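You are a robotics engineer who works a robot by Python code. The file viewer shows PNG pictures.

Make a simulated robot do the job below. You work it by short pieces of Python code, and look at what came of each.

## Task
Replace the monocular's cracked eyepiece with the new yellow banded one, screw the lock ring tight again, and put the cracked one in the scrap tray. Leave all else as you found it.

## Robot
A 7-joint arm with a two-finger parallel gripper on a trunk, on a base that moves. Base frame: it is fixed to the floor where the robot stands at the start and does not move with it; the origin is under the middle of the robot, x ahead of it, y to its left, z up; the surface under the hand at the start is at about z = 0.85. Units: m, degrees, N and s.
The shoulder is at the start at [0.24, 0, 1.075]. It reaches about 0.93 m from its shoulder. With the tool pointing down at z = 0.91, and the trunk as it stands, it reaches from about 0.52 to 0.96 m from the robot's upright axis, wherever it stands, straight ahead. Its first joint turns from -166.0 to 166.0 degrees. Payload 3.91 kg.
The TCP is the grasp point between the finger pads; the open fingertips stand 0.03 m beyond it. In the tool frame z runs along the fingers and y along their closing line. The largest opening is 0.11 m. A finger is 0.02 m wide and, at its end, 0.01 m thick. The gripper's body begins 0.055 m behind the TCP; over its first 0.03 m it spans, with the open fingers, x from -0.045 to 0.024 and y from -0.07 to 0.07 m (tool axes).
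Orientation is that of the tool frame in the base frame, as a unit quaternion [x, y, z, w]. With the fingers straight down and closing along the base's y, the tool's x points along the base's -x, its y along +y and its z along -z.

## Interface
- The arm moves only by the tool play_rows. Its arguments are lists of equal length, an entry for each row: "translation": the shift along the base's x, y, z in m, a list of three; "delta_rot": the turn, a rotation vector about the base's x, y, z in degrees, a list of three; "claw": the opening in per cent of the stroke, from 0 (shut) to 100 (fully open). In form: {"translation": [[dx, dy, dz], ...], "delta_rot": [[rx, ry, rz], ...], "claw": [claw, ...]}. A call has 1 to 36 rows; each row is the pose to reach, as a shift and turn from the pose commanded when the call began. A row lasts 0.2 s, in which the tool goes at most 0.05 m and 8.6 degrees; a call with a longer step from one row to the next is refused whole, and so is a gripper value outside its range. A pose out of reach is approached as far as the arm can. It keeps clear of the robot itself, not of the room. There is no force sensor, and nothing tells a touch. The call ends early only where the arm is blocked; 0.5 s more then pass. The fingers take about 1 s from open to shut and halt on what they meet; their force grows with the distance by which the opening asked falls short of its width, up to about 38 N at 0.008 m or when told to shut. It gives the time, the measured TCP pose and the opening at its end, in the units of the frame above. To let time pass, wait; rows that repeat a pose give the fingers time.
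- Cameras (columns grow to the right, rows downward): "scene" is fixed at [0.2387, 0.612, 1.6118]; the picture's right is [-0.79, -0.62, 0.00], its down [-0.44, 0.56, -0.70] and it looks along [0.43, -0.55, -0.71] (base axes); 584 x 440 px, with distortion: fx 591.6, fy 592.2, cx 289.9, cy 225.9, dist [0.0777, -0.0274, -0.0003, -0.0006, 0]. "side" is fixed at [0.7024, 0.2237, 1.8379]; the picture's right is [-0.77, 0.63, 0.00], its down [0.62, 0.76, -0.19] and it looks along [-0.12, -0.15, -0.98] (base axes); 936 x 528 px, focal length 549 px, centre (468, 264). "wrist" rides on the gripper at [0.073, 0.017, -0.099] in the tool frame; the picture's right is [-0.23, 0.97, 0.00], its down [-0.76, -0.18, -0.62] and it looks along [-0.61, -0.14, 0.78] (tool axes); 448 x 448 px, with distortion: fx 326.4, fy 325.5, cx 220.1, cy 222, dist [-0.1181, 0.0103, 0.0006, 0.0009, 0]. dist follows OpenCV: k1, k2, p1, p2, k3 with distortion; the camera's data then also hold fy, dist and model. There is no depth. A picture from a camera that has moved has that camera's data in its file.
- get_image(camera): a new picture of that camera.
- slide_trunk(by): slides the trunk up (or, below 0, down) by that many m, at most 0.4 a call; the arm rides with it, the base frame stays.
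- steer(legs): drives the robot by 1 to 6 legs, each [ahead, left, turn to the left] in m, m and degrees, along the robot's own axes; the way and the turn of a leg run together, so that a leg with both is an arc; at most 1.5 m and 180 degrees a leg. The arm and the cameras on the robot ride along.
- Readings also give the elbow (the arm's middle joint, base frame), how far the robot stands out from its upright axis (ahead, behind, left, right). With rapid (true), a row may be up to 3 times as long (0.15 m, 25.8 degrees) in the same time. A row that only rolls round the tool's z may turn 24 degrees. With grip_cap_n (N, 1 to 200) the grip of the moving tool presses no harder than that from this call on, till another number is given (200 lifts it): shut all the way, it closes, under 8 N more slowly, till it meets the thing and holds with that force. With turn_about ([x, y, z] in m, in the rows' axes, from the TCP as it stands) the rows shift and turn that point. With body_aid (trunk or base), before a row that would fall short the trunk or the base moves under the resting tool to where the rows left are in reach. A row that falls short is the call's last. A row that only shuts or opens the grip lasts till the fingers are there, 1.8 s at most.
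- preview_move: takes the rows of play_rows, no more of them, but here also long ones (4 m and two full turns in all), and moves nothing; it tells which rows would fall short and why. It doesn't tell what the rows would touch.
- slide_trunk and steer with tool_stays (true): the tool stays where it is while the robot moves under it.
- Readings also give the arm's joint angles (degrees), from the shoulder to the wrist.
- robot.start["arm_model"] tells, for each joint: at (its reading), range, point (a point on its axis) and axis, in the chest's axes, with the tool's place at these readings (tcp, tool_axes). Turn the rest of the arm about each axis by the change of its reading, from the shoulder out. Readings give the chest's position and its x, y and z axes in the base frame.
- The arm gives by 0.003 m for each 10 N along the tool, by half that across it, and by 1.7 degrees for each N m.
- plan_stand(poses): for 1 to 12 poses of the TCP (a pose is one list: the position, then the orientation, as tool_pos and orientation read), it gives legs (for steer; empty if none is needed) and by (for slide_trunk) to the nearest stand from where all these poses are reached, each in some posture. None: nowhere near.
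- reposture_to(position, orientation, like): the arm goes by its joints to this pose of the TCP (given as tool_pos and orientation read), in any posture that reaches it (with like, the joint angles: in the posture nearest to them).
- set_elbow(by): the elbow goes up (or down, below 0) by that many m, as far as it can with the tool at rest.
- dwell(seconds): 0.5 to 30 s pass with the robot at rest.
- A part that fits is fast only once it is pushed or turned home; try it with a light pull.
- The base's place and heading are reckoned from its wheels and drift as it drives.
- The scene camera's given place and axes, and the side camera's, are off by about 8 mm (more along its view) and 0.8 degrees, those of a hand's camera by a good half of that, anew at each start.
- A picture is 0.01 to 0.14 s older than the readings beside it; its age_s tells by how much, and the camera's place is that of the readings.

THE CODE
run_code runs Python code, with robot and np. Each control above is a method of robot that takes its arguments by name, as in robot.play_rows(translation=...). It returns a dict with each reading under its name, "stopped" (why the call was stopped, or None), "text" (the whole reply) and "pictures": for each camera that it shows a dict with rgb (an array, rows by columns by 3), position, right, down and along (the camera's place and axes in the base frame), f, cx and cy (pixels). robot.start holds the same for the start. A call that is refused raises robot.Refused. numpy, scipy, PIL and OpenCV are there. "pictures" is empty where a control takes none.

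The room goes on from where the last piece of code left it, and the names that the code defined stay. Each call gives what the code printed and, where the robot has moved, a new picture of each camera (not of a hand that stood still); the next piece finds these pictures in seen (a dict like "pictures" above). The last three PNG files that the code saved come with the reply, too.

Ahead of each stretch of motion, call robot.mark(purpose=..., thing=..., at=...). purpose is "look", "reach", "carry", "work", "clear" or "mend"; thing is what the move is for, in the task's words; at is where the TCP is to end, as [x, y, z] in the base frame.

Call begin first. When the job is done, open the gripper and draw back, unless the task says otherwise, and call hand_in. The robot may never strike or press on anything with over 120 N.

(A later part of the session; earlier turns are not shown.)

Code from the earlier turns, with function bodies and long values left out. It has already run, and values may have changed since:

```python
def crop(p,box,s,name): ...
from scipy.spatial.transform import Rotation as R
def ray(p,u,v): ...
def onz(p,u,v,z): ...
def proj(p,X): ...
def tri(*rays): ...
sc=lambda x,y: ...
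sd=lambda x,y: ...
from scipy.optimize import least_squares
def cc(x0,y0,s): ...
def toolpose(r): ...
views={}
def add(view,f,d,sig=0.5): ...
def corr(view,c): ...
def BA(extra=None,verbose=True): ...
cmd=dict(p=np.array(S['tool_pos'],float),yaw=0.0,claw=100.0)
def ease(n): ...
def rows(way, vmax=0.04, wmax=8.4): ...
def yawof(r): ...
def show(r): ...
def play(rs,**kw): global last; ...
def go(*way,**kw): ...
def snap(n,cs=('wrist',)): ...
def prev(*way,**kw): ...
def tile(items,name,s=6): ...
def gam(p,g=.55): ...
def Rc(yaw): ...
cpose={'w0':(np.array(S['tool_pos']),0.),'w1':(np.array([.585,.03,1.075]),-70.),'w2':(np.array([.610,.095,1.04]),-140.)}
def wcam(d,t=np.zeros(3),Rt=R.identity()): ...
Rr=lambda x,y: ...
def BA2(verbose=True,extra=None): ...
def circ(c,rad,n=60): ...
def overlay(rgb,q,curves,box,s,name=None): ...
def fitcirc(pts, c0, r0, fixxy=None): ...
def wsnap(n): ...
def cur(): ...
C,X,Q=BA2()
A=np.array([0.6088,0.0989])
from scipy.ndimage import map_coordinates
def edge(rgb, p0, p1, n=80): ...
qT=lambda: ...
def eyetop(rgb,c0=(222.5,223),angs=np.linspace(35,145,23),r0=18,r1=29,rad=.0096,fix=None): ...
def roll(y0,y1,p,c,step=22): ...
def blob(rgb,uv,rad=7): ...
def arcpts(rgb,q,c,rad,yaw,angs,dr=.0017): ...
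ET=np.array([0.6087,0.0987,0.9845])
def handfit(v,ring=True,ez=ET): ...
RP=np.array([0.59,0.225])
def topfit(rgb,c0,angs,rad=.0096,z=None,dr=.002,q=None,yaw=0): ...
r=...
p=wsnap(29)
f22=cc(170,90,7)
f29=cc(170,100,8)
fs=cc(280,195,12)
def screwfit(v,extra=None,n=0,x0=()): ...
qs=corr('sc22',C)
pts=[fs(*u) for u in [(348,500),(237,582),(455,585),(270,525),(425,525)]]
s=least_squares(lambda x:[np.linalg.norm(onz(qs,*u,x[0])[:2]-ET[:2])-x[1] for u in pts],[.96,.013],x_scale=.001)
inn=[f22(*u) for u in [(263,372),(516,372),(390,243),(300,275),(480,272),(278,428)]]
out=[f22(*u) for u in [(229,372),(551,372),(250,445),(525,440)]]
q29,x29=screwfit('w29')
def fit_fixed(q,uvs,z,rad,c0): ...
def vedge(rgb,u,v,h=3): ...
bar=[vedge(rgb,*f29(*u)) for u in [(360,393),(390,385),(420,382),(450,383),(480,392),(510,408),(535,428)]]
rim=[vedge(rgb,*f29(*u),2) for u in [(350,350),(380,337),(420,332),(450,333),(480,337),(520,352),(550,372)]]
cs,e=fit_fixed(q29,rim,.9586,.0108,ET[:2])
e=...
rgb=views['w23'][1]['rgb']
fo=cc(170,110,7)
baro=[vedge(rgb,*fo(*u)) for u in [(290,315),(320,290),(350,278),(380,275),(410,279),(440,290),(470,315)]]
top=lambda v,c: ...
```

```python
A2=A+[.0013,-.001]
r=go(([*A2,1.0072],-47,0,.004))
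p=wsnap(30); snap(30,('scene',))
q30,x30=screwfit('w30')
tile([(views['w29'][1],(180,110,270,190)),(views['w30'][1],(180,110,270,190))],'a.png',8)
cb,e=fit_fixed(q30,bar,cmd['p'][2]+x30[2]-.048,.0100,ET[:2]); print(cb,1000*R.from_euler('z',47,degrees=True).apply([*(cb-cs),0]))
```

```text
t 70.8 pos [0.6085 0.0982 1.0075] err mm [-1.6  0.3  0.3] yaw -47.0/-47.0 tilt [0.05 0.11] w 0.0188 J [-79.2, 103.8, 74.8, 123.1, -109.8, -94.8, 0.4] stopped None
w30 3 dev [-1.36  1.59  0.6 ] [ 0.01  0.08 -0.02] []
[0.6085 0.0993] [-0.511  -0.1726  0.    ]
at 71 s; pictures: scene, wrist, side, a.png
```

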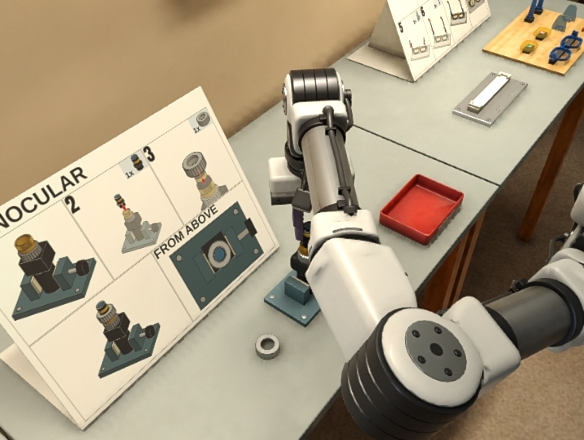

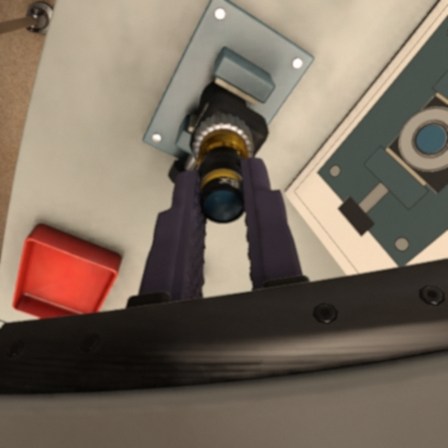

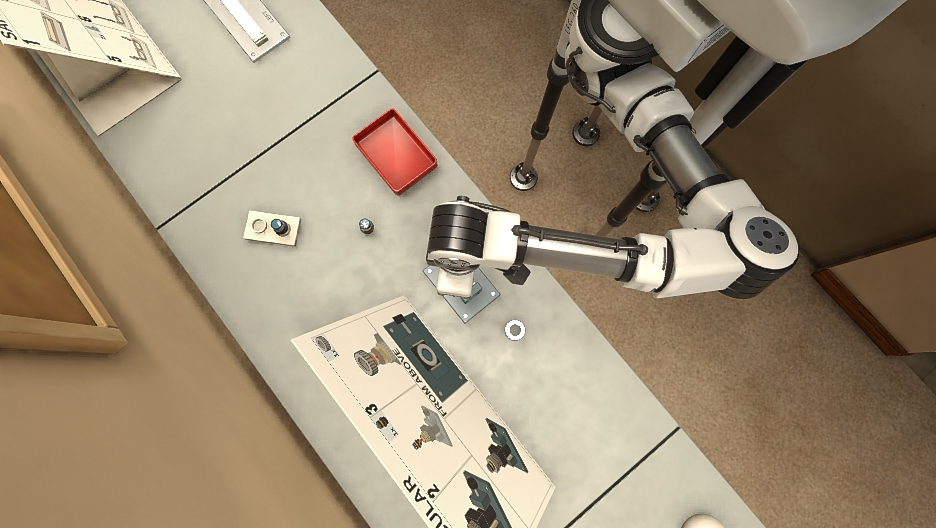

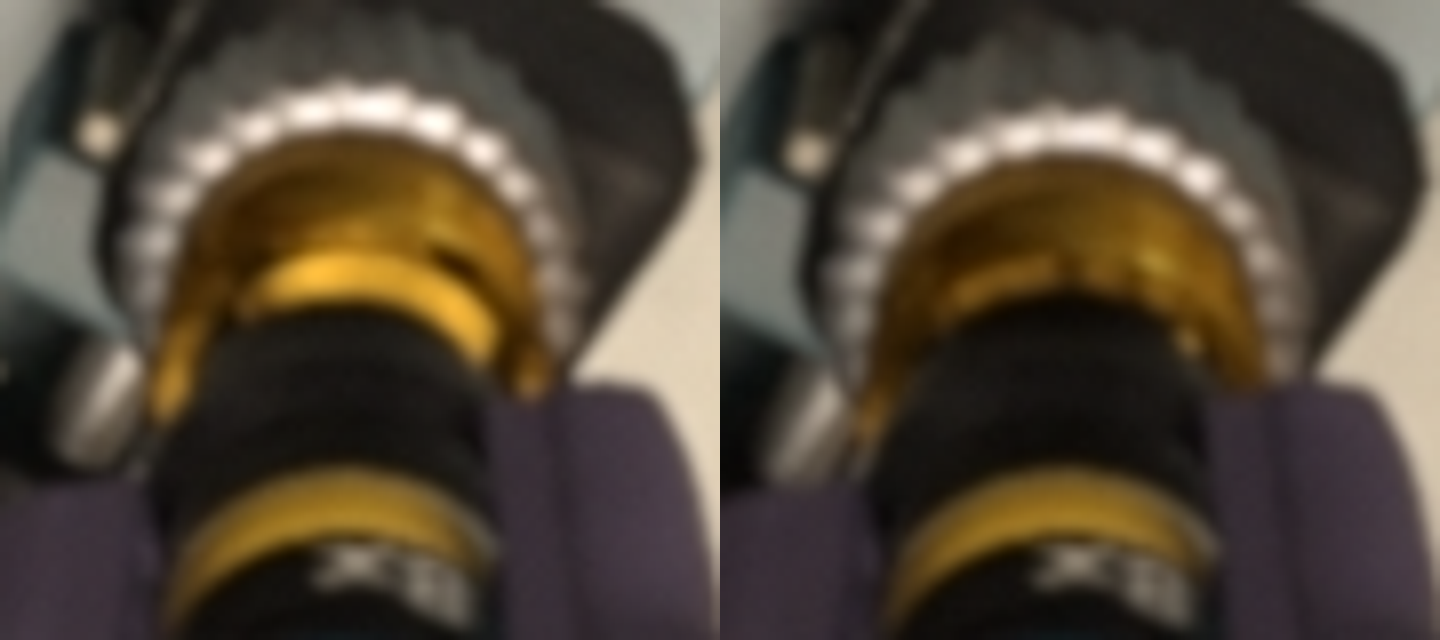

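```python
A3=A2+[.0003,-.0002]
robot.mark(purpose='work',thing='new yellow banded eyepiece',at=[A3[0],A3[1],0.995])
r=go(([*A3,1.0066],-47,0),([*A3,1.001],-47,0,.002),([*A3,0.9945],-47,0,.0025))
p=wsnap(31)
q31,x31=screwfit('w31'); print('hand z',cmd['p'][2]+x31[2])
tile([(views['w21'][1],(170,110,280,240)),(views['w31'][1],(170,110,280,240))],'a.png',7)
```

```text
t 72.4 pos [0.6091 0.0984 0.9964] err mm [-1.3  0.7  1.9] yaw -47.0/-47.0 tilt [0.05 0.11] w 0.0188 J [-79.3, 103.5, 76.3, 123.7, -108.8, -93.5, 0.4] stopped None
w31 3 dev [-1.3   1.97  2.05] [-0.01  0.08  0.03] []
hand z 0.9965536659622007
at 72 s; pictures: scene, wrist, side, a.png
```

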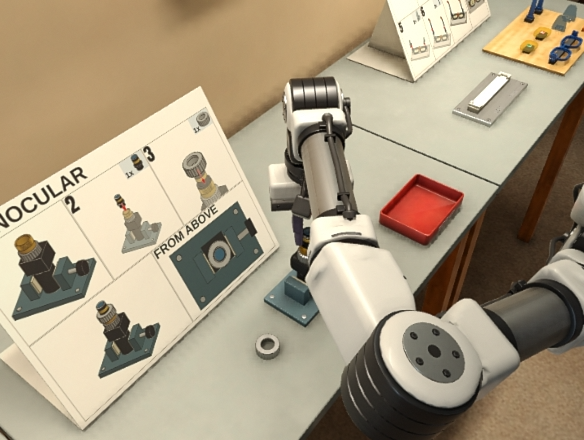

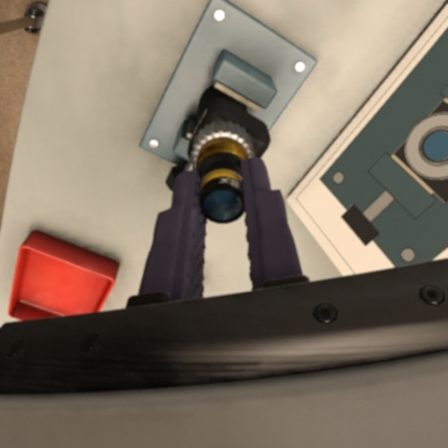

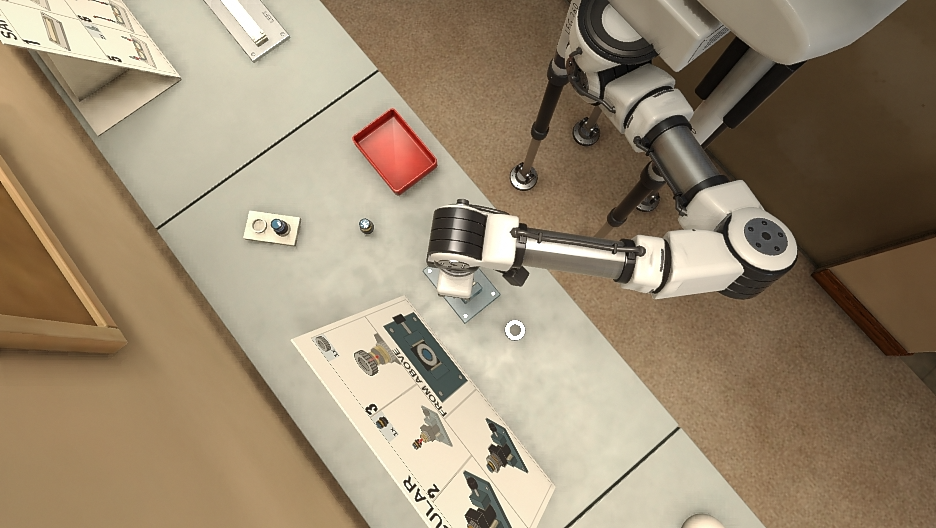

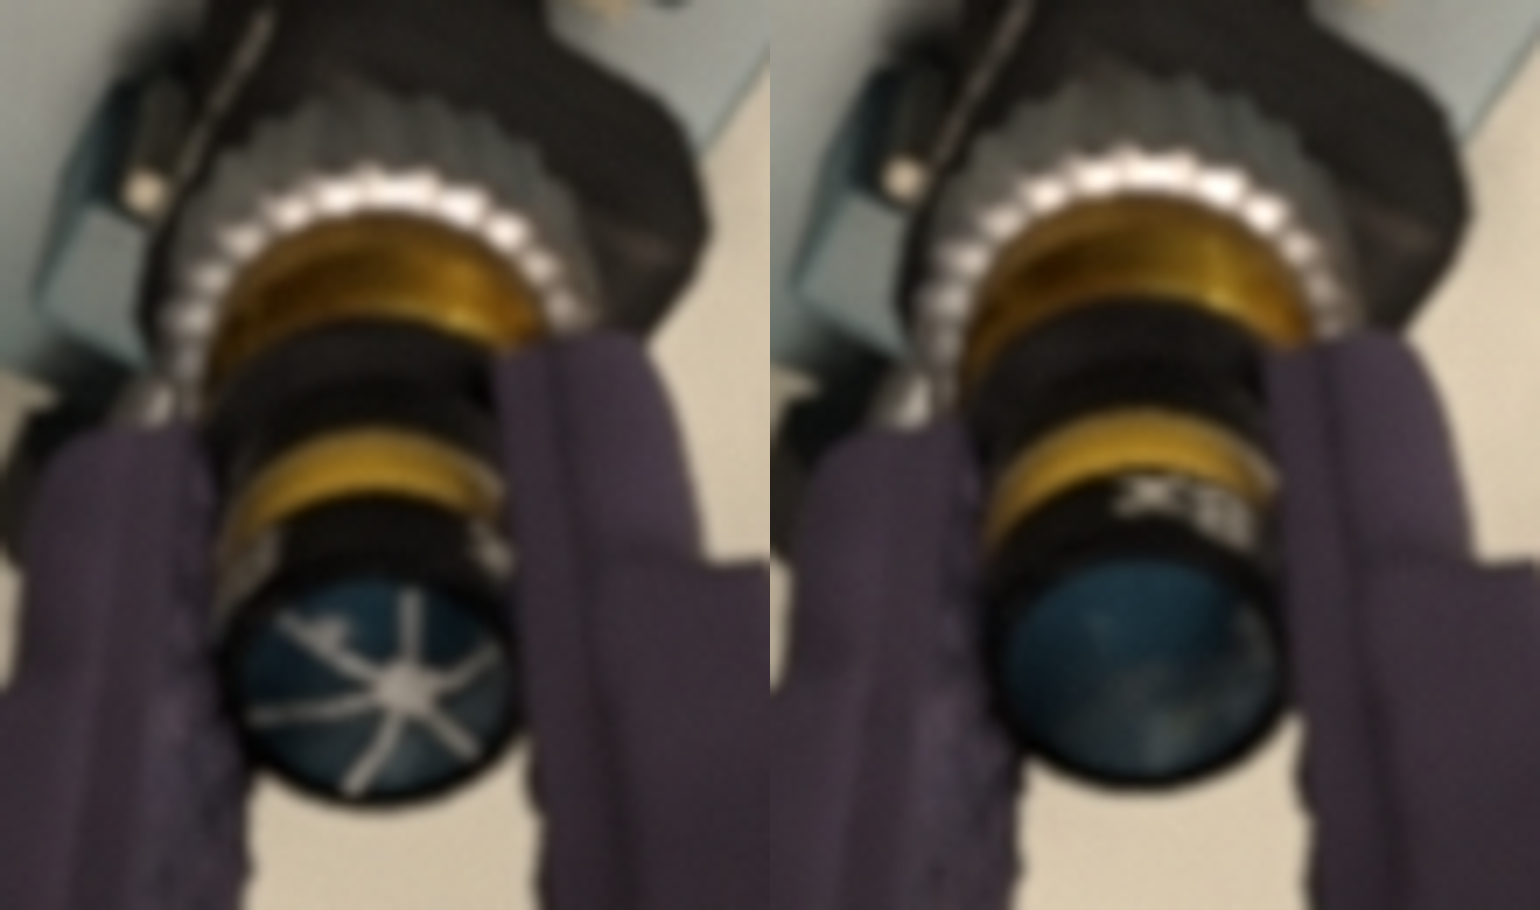

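```python
robot.mark(purpose='clear',thing='new yellow banded eyepiece',at=[A3[0],A3[1],1.03])
play([(cmd['p'].copy(),-47,46)])
p=wsnap(32)
robot.mark(purpose='reach',thing='lock ring',at=[RP[0],RP[1],0.881])
r=go(([*A3,1.028],-47,46,.017),([0.603,0.145,1.03],-22,46),([0.593,0.205,0.99],3,46),([*RP,0.915],30,46,.025)); print(r['elbow'])
p=wsnap(33); snap(33,('scene','side'))
tile([(views['w20'][1],(170,110,280,240)),(views['w32'][1],(170,110,280,240))],'a.png',7)
crop(p,(170,110,280,220),8,'b.png')
```

```text
t 73.1 pos [0.6087 0.0987 0.9939] err mm [-1.7  1.  -0.6] yaw -47.0/-47.0 tilt [0. 0.] w 0.0508 J [-79.3, 103.4, 76.5, 123.8, -108.6, -93.4, 0.4] stopped None
t 76.0 pos [0.5904 0.2238 0.9137] err mm [ 0.4 -1.2 -1.3] yaw 30.2/30.0 tilt [-0.22 -0.06] w 0.0508 J [-93.5, 104.5, 91.0, 120.4, -102.2, -82.1, -56.0] stopped None
[0.2546, 0.3508, 1.1619]
at 76 s; pictures: scene, wrist, side, a.png, b.png
```

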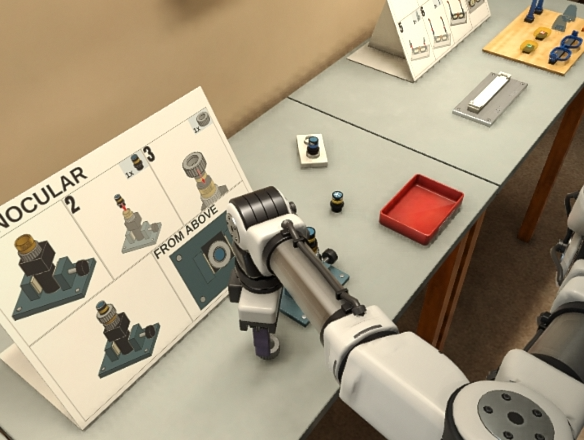

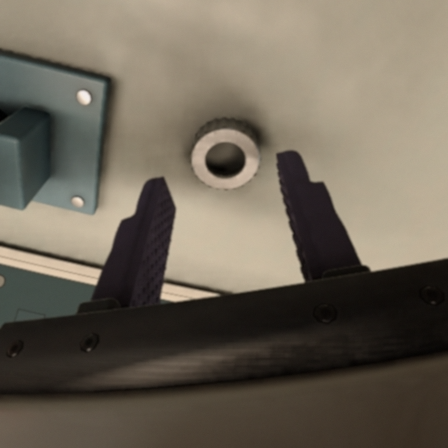

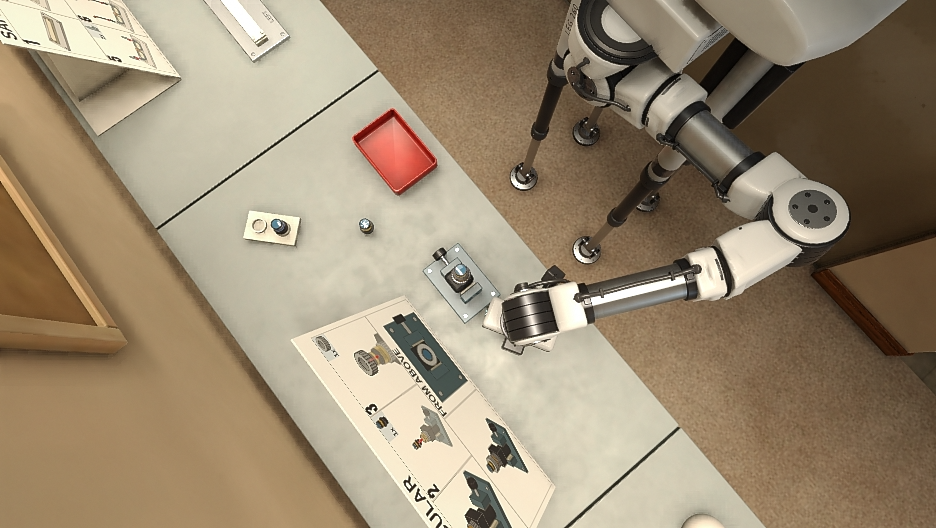

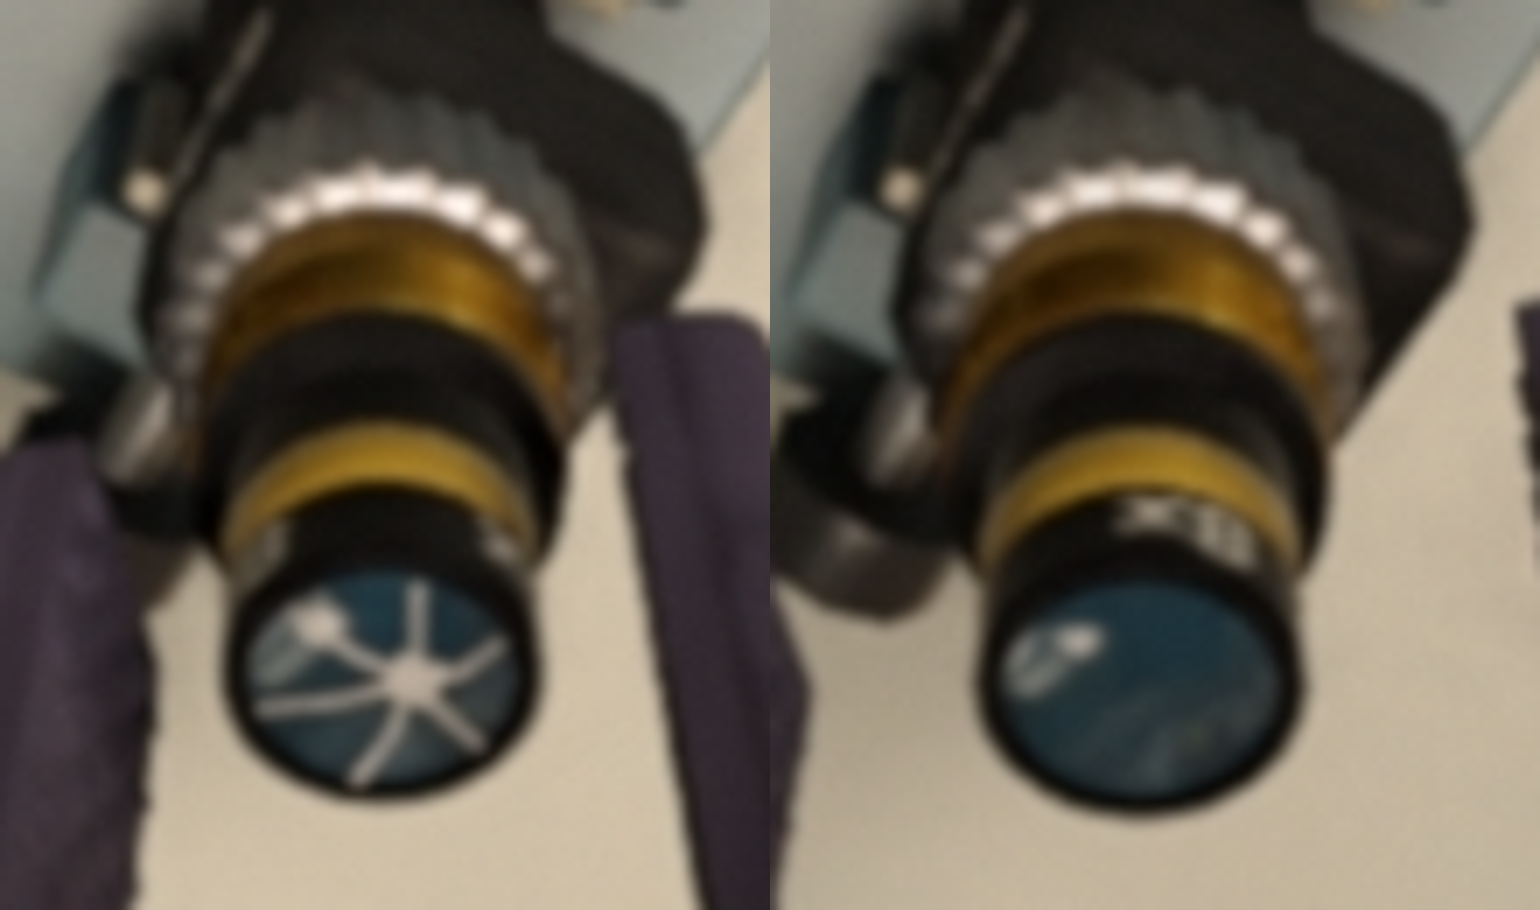

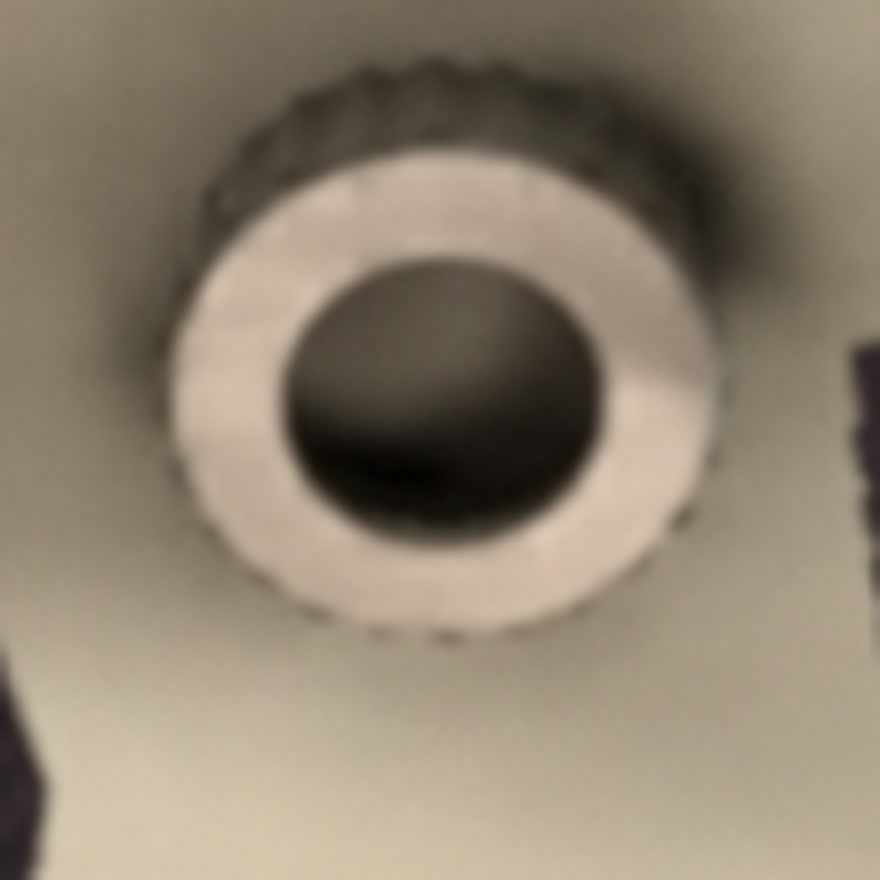

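```python
full=np.linspace(0,350,36)
for v,c in (('w17',[0,0,-.0165]),('w18',[0,0,-.018]),('w33',[0,.001,-.051])):
    print(v,'free z',topfit(views[v][1]['rgb'],c,full,rad=.0104,dr=.0012))
    for dz in(-.001,0,.001): print('  ',topfit(views[v][1]['rgb'],c,full,rad=.0104,z=c[2]+dz,dr=.0012))
q33,x33=screwfit('w33')
c,_=topfit(views['w33'][1]['rgb'],[*RP,.863],full,rad=.0104,z=.863,dr=.0015,q=q33,yaw=30); print(c)
```

```text
w17 free z (array([ 0.0008, -0.0007, -0.0172]), np.float64(0.4726993482656026))
   (array([ 0.0009, -0.0007, -0.0175]), np.float64(0.4779818578247664))
   (array([ 0.0003, -0.0005, -0.0165]), np.float64(0.4574433886836028))
   (array([-0.0003, -0.0004, -0.0155]), np.float64(0.4208406365386928))
w18 free z (array([ 0.0009, -0.0004, -0.0191]), np.float64(0.5043160269683846))
   (array([ 0.0008, -0.0004, -0.019 ]), np.float64(0.5014227482436576))
   (array([ 0.0002, -0.0002, -0.018 ]), np.float64(0.4790830624245164))
   (array([-0.0003, -0.0001, -0.017 ]), np.float64(0.40113252977087344))
w33 free z (array([-0.0007,  0.0013, -0.0504]), np.float64(0.06179869617878757))
   (array([ 0.0001,  0.0011, -0.052 ]), np.float64(0.058888248510132364))
   (array([-0.0004,  0.0012, -0.051 ]), np.float64(0.06067008137447877))
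   (array([-0.0009,  0.0013, -0.05  ]), np.float64(0.06220821985609731))
w33 2 dev [-1.27  0.56 -1.12] [ 0.04  0.01 -0.13] []
[0.5877 0.2264 0.863 ]
at 76 s; pictures: none, as the robot has not moved
```

```python
RG=np.array([0.5888,0.2258]); pr=np.array([*RG,0.8812])
rs=rows([([*RG,0.89],30,46,.013),(pr,30,46,.005)])+[(pr,30,0)]
play(rs,grip_cap_n=200)
p=wsnap(34)
assert 0.033<last['width']<0.0365
robot.mark(purpose='carry',thing='lock ring',at=[A[0],A[1],0.986])
prev(([*RG,0.95],50,0),([0.603,0.145,1.035],100,0),([*A,1.025],118,0))
r=go(([*RG,0.90],30,0,.019),([*RG,0.95],46,0,.025),([0.592,0.207,1.005],66,0),([0.603,0.145,1.04],91,0),([*A,1.036],110,0,.025),([*A,1.022],118,0,.007)); print(r['elbow'])
p=wsnap(35); snap(35,('scene',))
tile([(views['w34'][1],(170,110,280,240)),(views['w35'][1],(170,110,280,240))],'a.png',7)
crop(views['sc35'][1],(280,205,335,275),14,'b.png')
```

```text
t 78.0 pos [0.5882 0.2259 0.8803] err mm [-0.6  0.1 -0.9] yaw 30.0/30.0 tilt [-0.22 -0.06] w 0.034 J [-93.2, 101.7, 94.7, 121.1, -97.9, -80.1, -56.7] stopped None
every row is in reach
t 81.2 pos [0.607  0.1    1.0202] err mm [-1.8  1.1 -1.8] yaw 118.0/118.0 tilt [0.06 0.1 ] w 0.034 J [-81.1, 110.0, 75.6, 122.2, -114.4, -90.9, -161.9] stopped None
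[0.3271, 0.3253, 1.208]
at 81 s; pictures: scene, wrist, side, a.png, b.png
```

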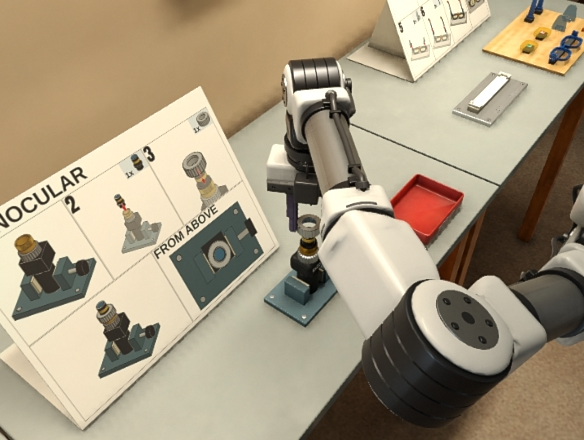

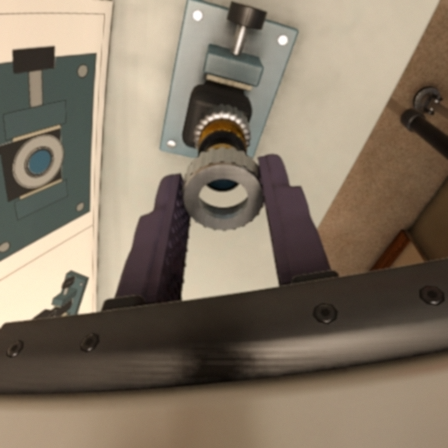

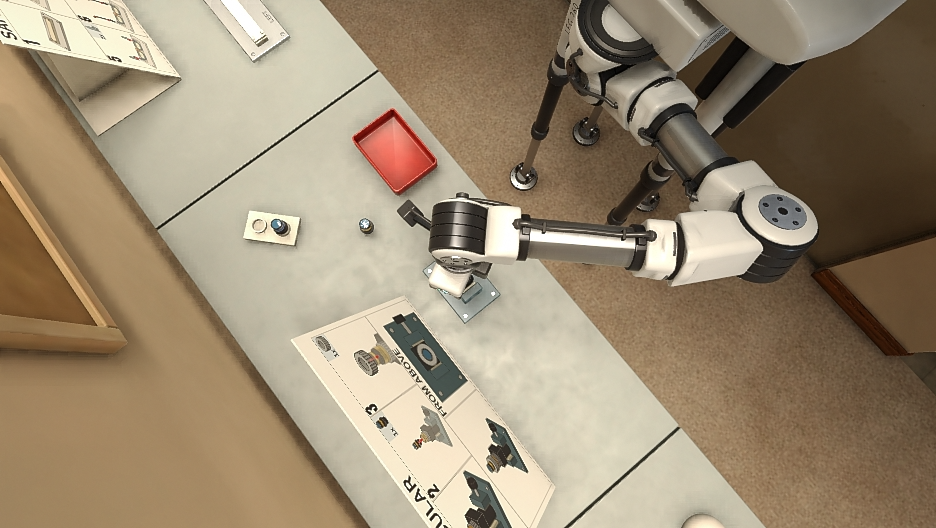

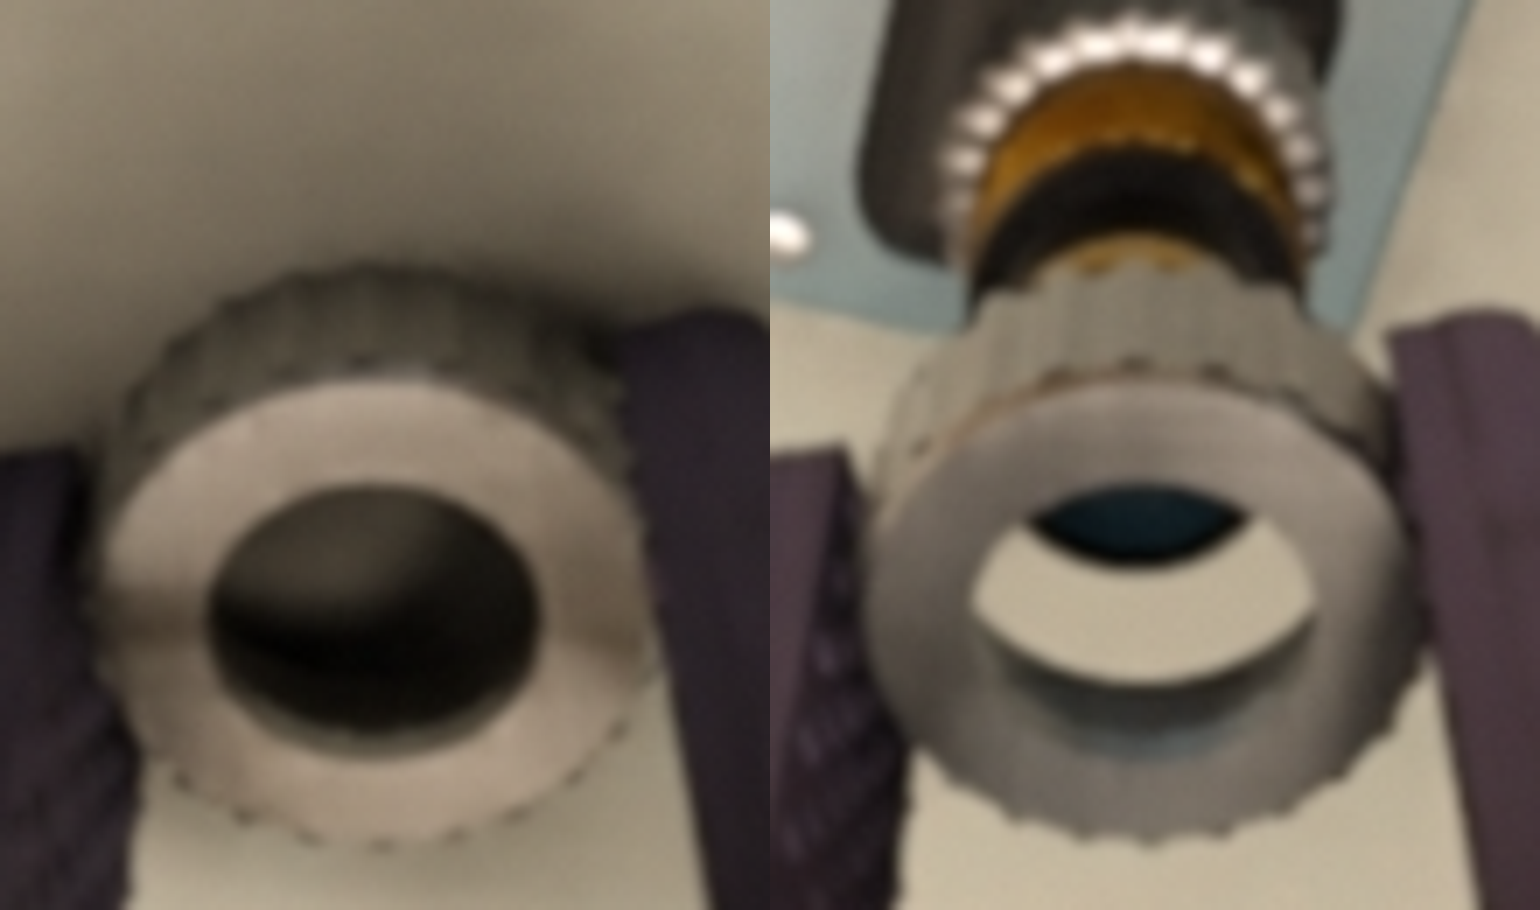

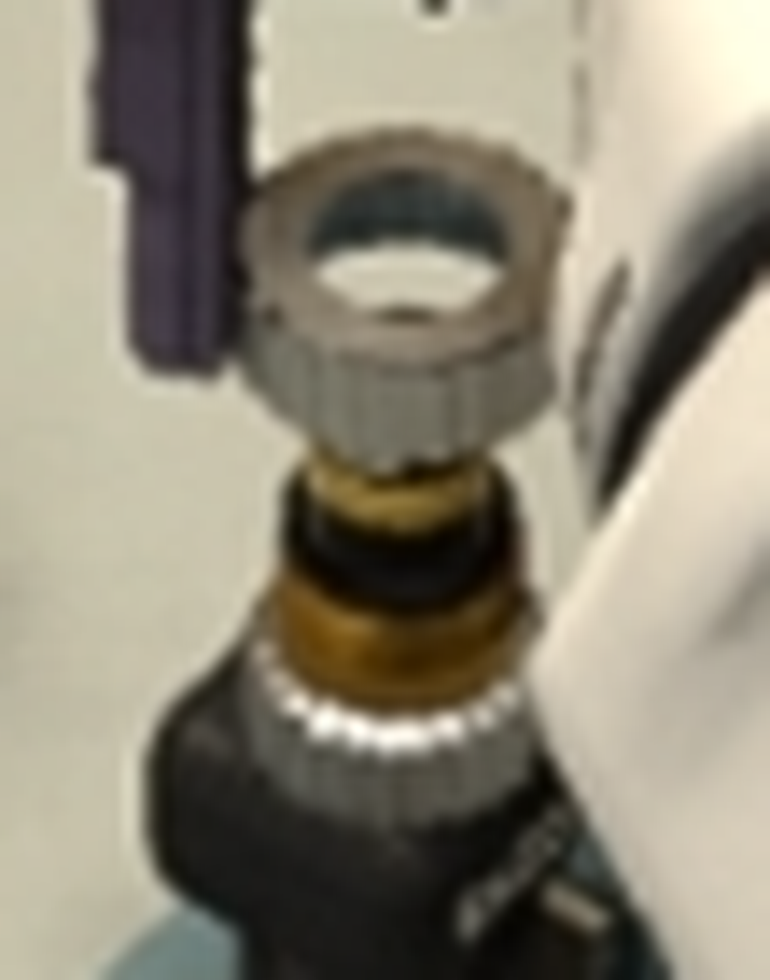

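```python
rgb=views['w35'][1]['rgb']
for dz in (-.0165,-.0175,-.0185): print('ring in tool',topfit(views['w34'][1]['rgb'],[0,0,dz],np.linspace(60,300,30),rad=.0104,z=dz,dr=.0012))
print('free',topfit(views['w34'][1]['rgb'],[0,0,-.0175],np.linspace(60,300,30),rad=.0104,dr=.0012))
print('earlier on thread',topfit(views['w14'][1]['rgb'],[0,0,-.0165],np.linspace(130,230,20),rad=.0104,z=-.0165,dr=.0012))
q35,x35=screwfit('w35')
c,e=topfit(rgb,ET,np.linspace(-35,30,15),z=.9845,q=q35,yaw=118,dr=.0015); print('eyepiece top',c,e)
print('hand',cmd['p']+x35[:3])
for v in('w6','w9','w13','w14','w4'): screwfit(v)
qs=corr('sc35',C); f=cc(280,205,14)
print('scene: ring centre',onz(qs,*f(405,243),cmd['p'][2]+x35[2]-.0175))
```

```text
ring in tool (array([ 0.0001, -0.0001, -0.0165]), np.float64(0.07004706797113042))
ring in tool (array([ 0.0007, -0.0002, -0.0175]), np.float64(0.0736764629897676))
ring in tool (array([ 0.0013, -0.0003, -0.0185]), np.float64(0.09688383514177194))
free (array([ 0.0003, -0.0001, -0.0168]), np.float64(0.06825524803986945))
earlier on thread (array([ 0.0007, -0.0005, -0.0165]), np.float64(0.08007015805590478))
w35 3 dev [-0.64 -0.37  0.64] [ 0.1  -0.02 -0.  ] []
eyepiece top [0.6085 0.099  0.9845] 0.03135346039644299
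hand [0.6082 0.0985 1.0226]
w6 2 dev [-0.12 -0.35 -2.12] [ 0.02  0.02 -0.17] []
w9 2 dev [-0.45 -1.06 -1.85] [-0.01  0.04 -0.21] []
w13 3 dev [-0.81 -0.11 -0.95] [ 0.16 -0.02 -0.26] []
w14 3 dev [-0.01 -0.26  0.64] [ 0.03 -0.02 -0.03] []
w4 3 dev [-0.06 -0.31  0.21] [ 0.06 -0.03  0.13] []
scene: ring centre [0.6069 0.1007 1.0051]
at 81 s; pictures: none, as the robot has not moved
```

```python
A4=A+[.0005,.0001]
r=go(([*A4,1.0085],118,0,.005))
p=wsnap(36); snap(36,('scene',))
q36,x36=screwfit('w36'); print('hand',cmd['p']+x36[:3])
hz=cmd['p'][2]+x36[2]
for dz in (-.001,0,.001): print('eyepiece in tool',topfit(p['rgb'],[0,0,.9845-hz+dz],np.linspace(-45,45,15),z=.9845-hz+dz,dr=.0012))
crop(p,(170,110,280,240),8,'a.png')
crop(views['sc36'][1],(280,205,335,275),14,'b.png')
```

```text
t 82.2 pos [0.6079 0.1    1.0076] err mm [-1.4  1.  -0.9] yaw 118.0/118.0 tilt [-0.1   0.06] w 0.034 J [-80.9, 109.0, 77.2, 122.9, -112.8, -89.9, -162.1] stopped None
w36 3 dev [-0.68  0.28  0.47] [ 0.14 -0.02  0.03] []
hand [0.6086 0.0993 1.009 ]
eyepiece in tool (array([ 0.0001,  0.0004, -0.0255]), np.float64(0.19869651030772345))
eyepiece in tool (array([-0.0005,  0.0005, -0.0245]), np.float64(0.07049022818653128))
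eyepiece in tool (array([-0.0013,  0.0007, -0.0235]), np.float64(0.18012638491721714))
at 82 s; pictures: scene, wrist, side, a.png, b.png
```

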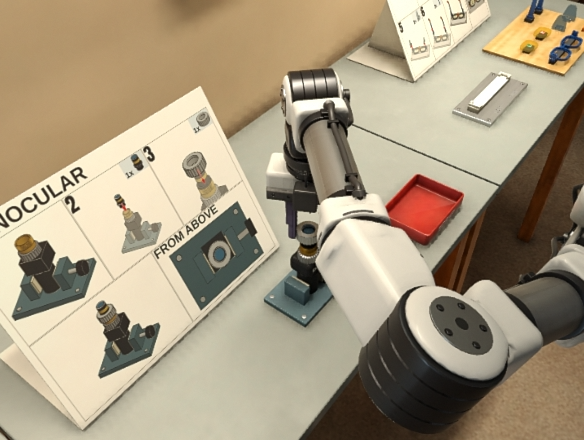

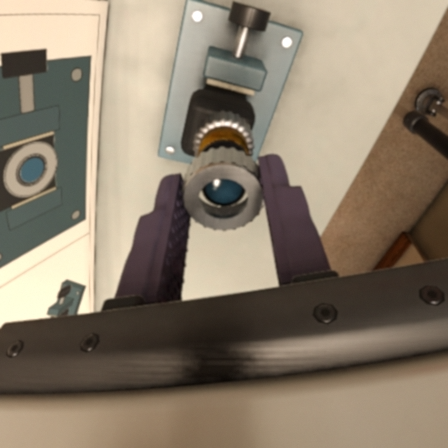

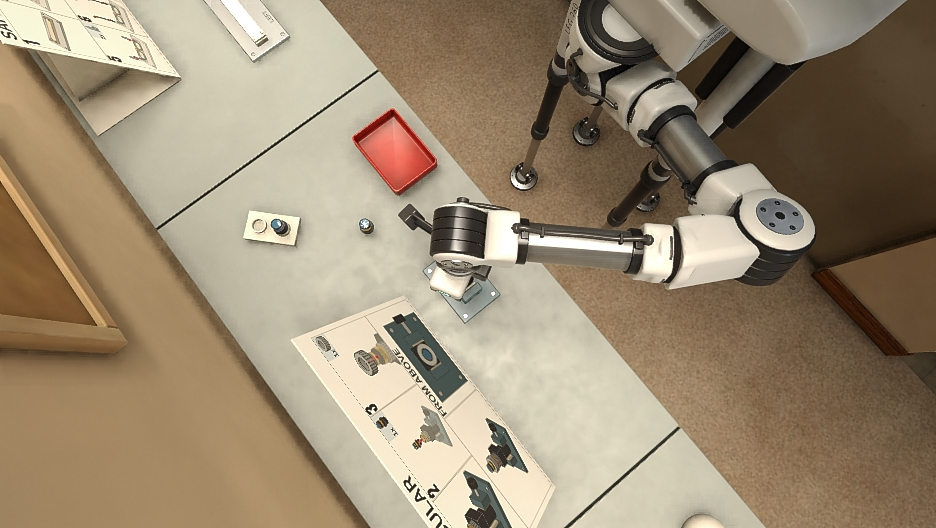

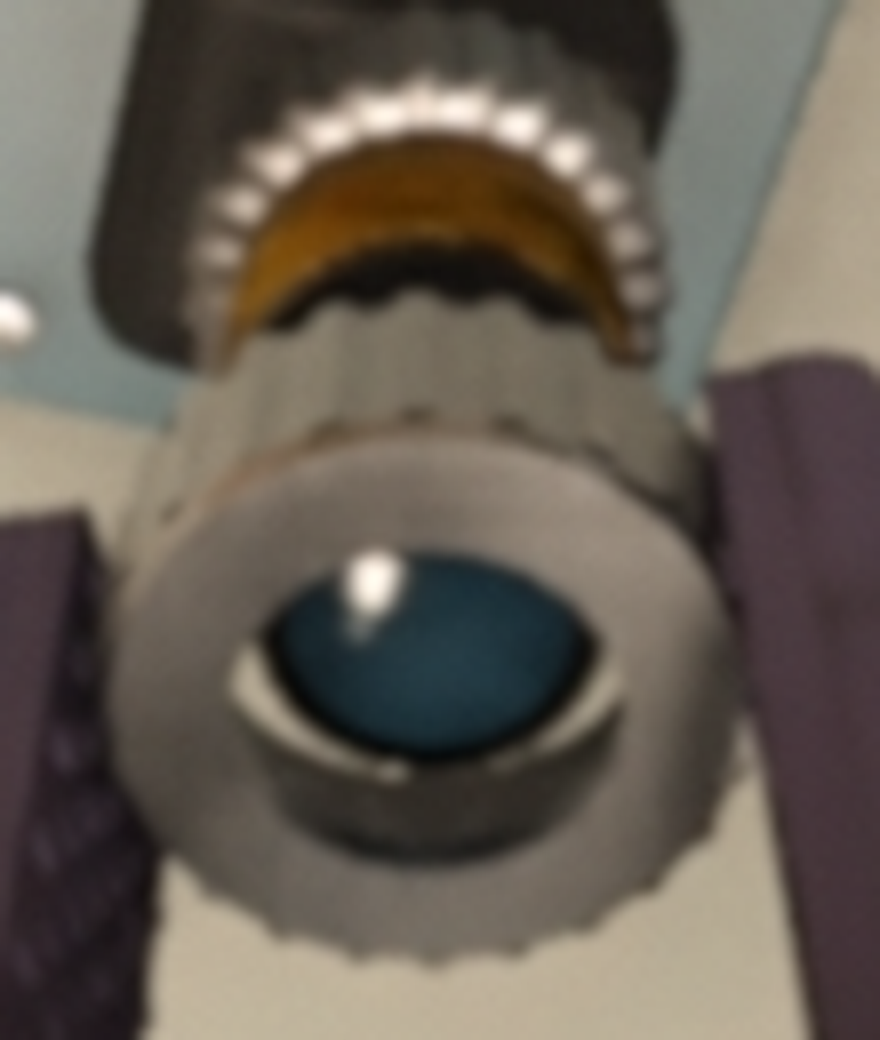

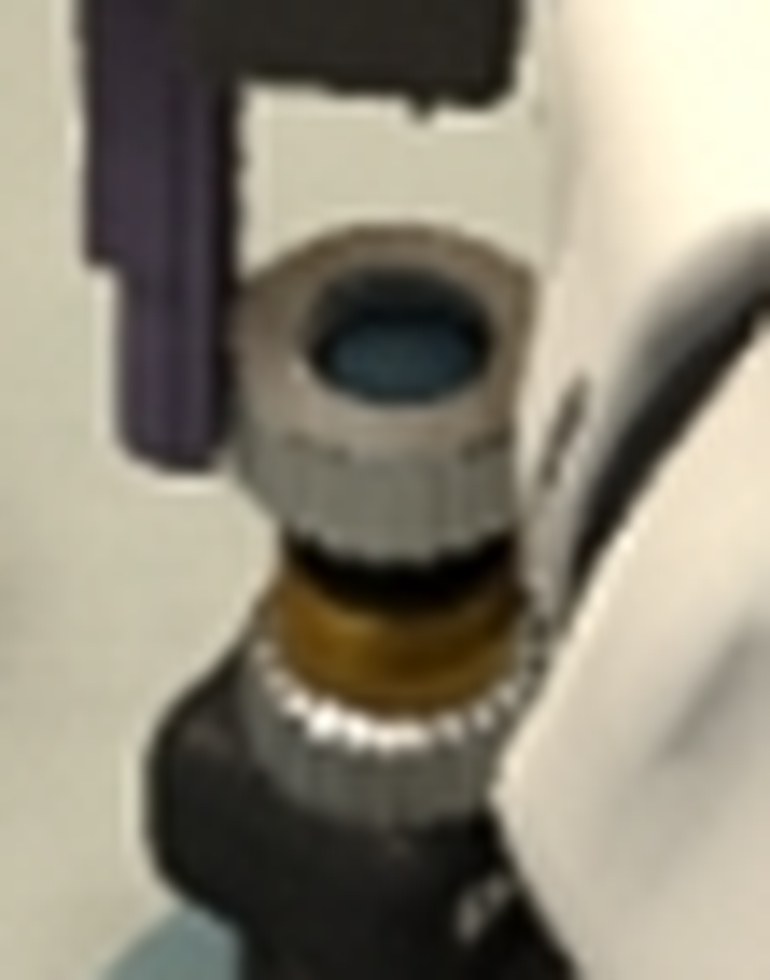

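```python
A5=A4+[-.0001,-.0008]
r=go(([*A5,1.007],118,0),([*A5,1.000],118,0,.0024),([*A5,0.9895],118,0,.004),([*A5,0.9845],118,0,.0025))
p=wsnap(37); snap(37,('scene',))
q37,x37=screwfit('w37'); print('hand',cmd['p']+x37[:3]); print(eyetop(p['rgb'],c0=(222.5,218),fix=0.))
tile([(views['w13'][1],(150,110,300,270)),(views['w37'][1],(150,110,300,270))],'a.png',5)
```

```text
t 84.1 pos [0.6093 0.0999 0.9869] err mm [0.1 1.7 2.4] yaw 118.0/118.0 tilt [0.06 0.1 ] w 0.034 J [-80.4, 107.7, 79.7, 124.2, -110.3, -88.3, -163.1] stopped None
w37 3 dev [-0.42 -0.73  3.69] [ 0.18 -0.07  0.  ] []
hand [0.6088 0.0975 0.9882]
(array([ 0.    ,  0.0271, -2.1332]), np.float64(0.07178187026602584))
at 84 s; pictures: scene, wrist, side, a.png
```

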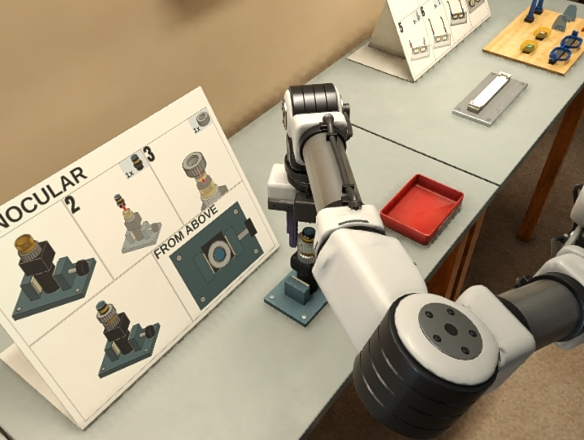

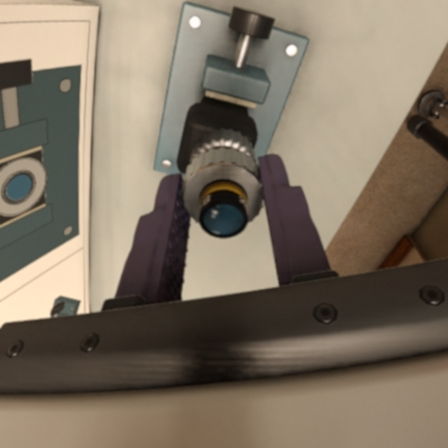

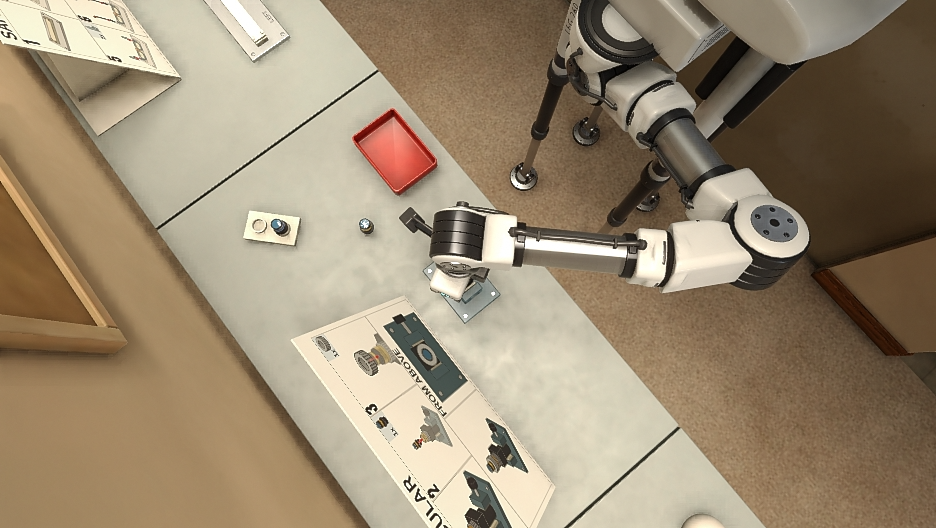

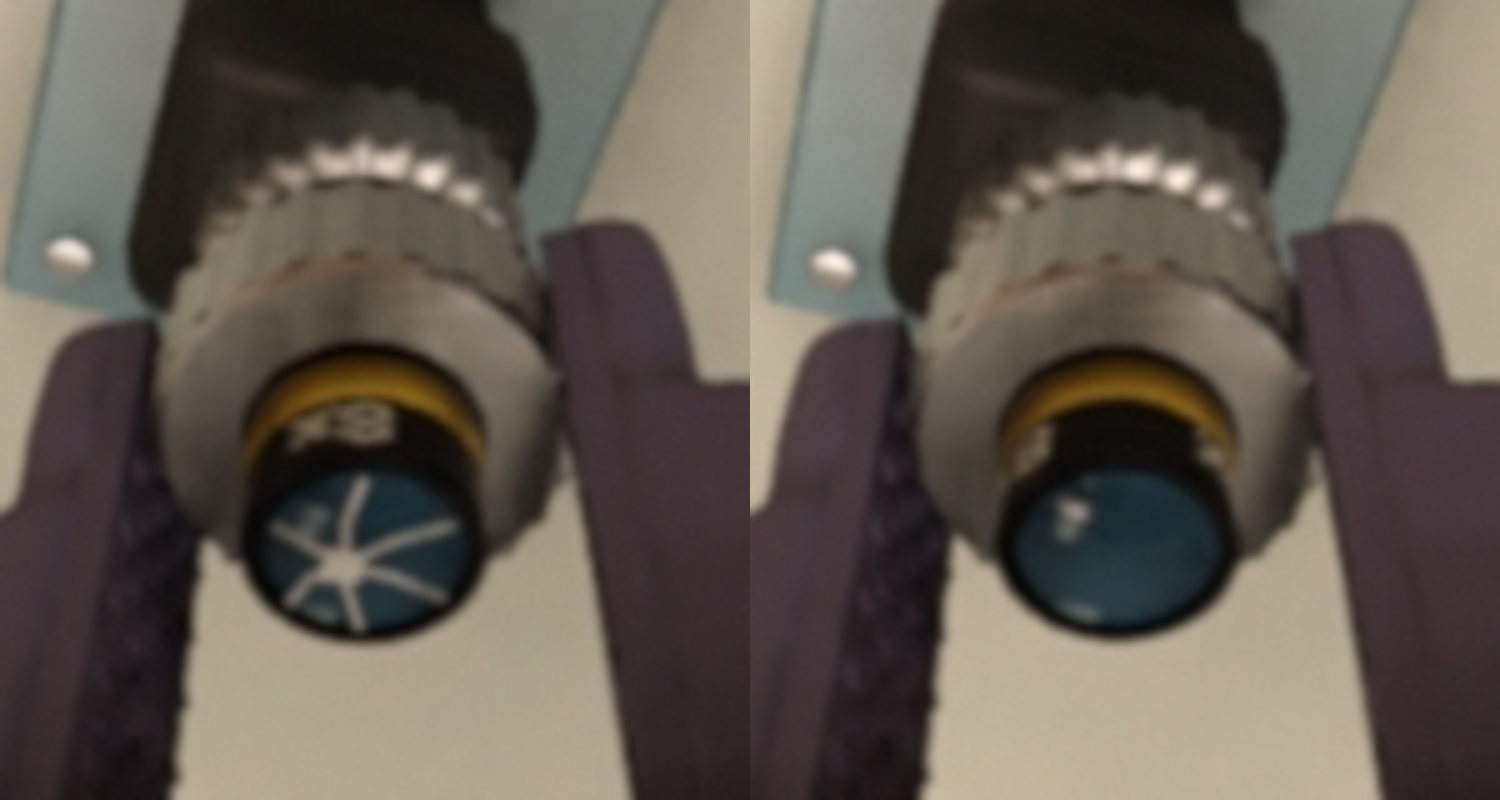

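```python
def gap(v):
    rgb=views[v][1]['rgb']; g=rgb.astype(float).mean(2)[:,220:226].mean(1)
    def e(lo,hi,sgn):
        t=np.arange(lo,hi,.05); val=map_coordinates(g,[t],order=3); d=sgn*np.gradient(val); i=d.argmax()
        w=np.clip(d,0,None)**2*(np.abs(t-t[i])<1.6); return (t*w).sum()/w.sum()
    a=e(175,184.5,-1); b=e(232,250,1); return round(a,2),round(b,2),round(b-a,2)
for v,n in (('w4',0),('w5',150),('w6',320),('w7',320),('w8',480),('w9',640),('w10',640),('w11',750),('w13',950),('w14',950),('w37','?')): print(v,n,gap(v))
AS=np.array([0.609,0.0986])
robot.mark(purpose='work',thing='lock ring',at=[AS[0],AS[1],0.9825])
pb=np.array([*AS,0.9843])
play([(pb,112,0)]+roll(112,-210,pb,0,18))
p=wsnap(38); print(gap('w38'),eyetop(p['rgb'],c0=(222.5,218),fix=0.)); q,x=screwfit('w38'); print('hand',cmd['p']+x[:3])
tile([(views['w37'][1],(150,110,300,270)),(views['w38'][1],(150,110,300,270))],'a.png',5)
```

```text
w4 0 (np.float64(180.2), np.float64(244.45), np.float64(64.25))
w5 150 (np.float64(180.25), np.float64(244.03), np.float64(63.78))
w6 320 (np.float64(180.14), np.float64(243.23), np.float64(63.09))
w7 320 (np.float64(180.15), np.float64(242.93), np.float64(62.78))
w8 480 (np.float64(180.2), np.float64(242.6), np.float64(62.4))
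w9 640 (np.float64(181.78), np.float64(242.8), np.float64(61.02))
w10 640 (np.float64(177.95), np.float64(239.45), np.float64(61.5))
w11 750 (np.float64(178.12), np.float64(239.01), np.float64(60.9))
w13 950 (np.float64(177.98), np.float64(238.05), np.float64(60.07))
w14 950 (np.float64(180.07), np.float64(240.22), np.float64(60.15))
w37 ? (np.float64(178.76), np.float64(237.55), np.float64(58.79))
t 88.5 pos [0.6092 0.0992 0.9861] err mm [0.2 0.6 1.8] yaw -210.1/-210.0 tilt [0.14 0.08] w 0.034 J [-77.2, 94.4, 73.3, 124.3, -103.2, -101.1, 161.1] stopped None
(np.float64(179.05), np.float64(238.76), np.float64(59.7)) (array([ 0.    ,  0.032 , -1.2435]), np.float64(0.08920109463291317))
w38 3 dev [ 0.53 -0.47  2.46] [ 0.04 -0.05  0.  ] []
hand [0.6095 0.0981 0.9868]
at 89 s; pictures: scene, wrist, side, a.png
```

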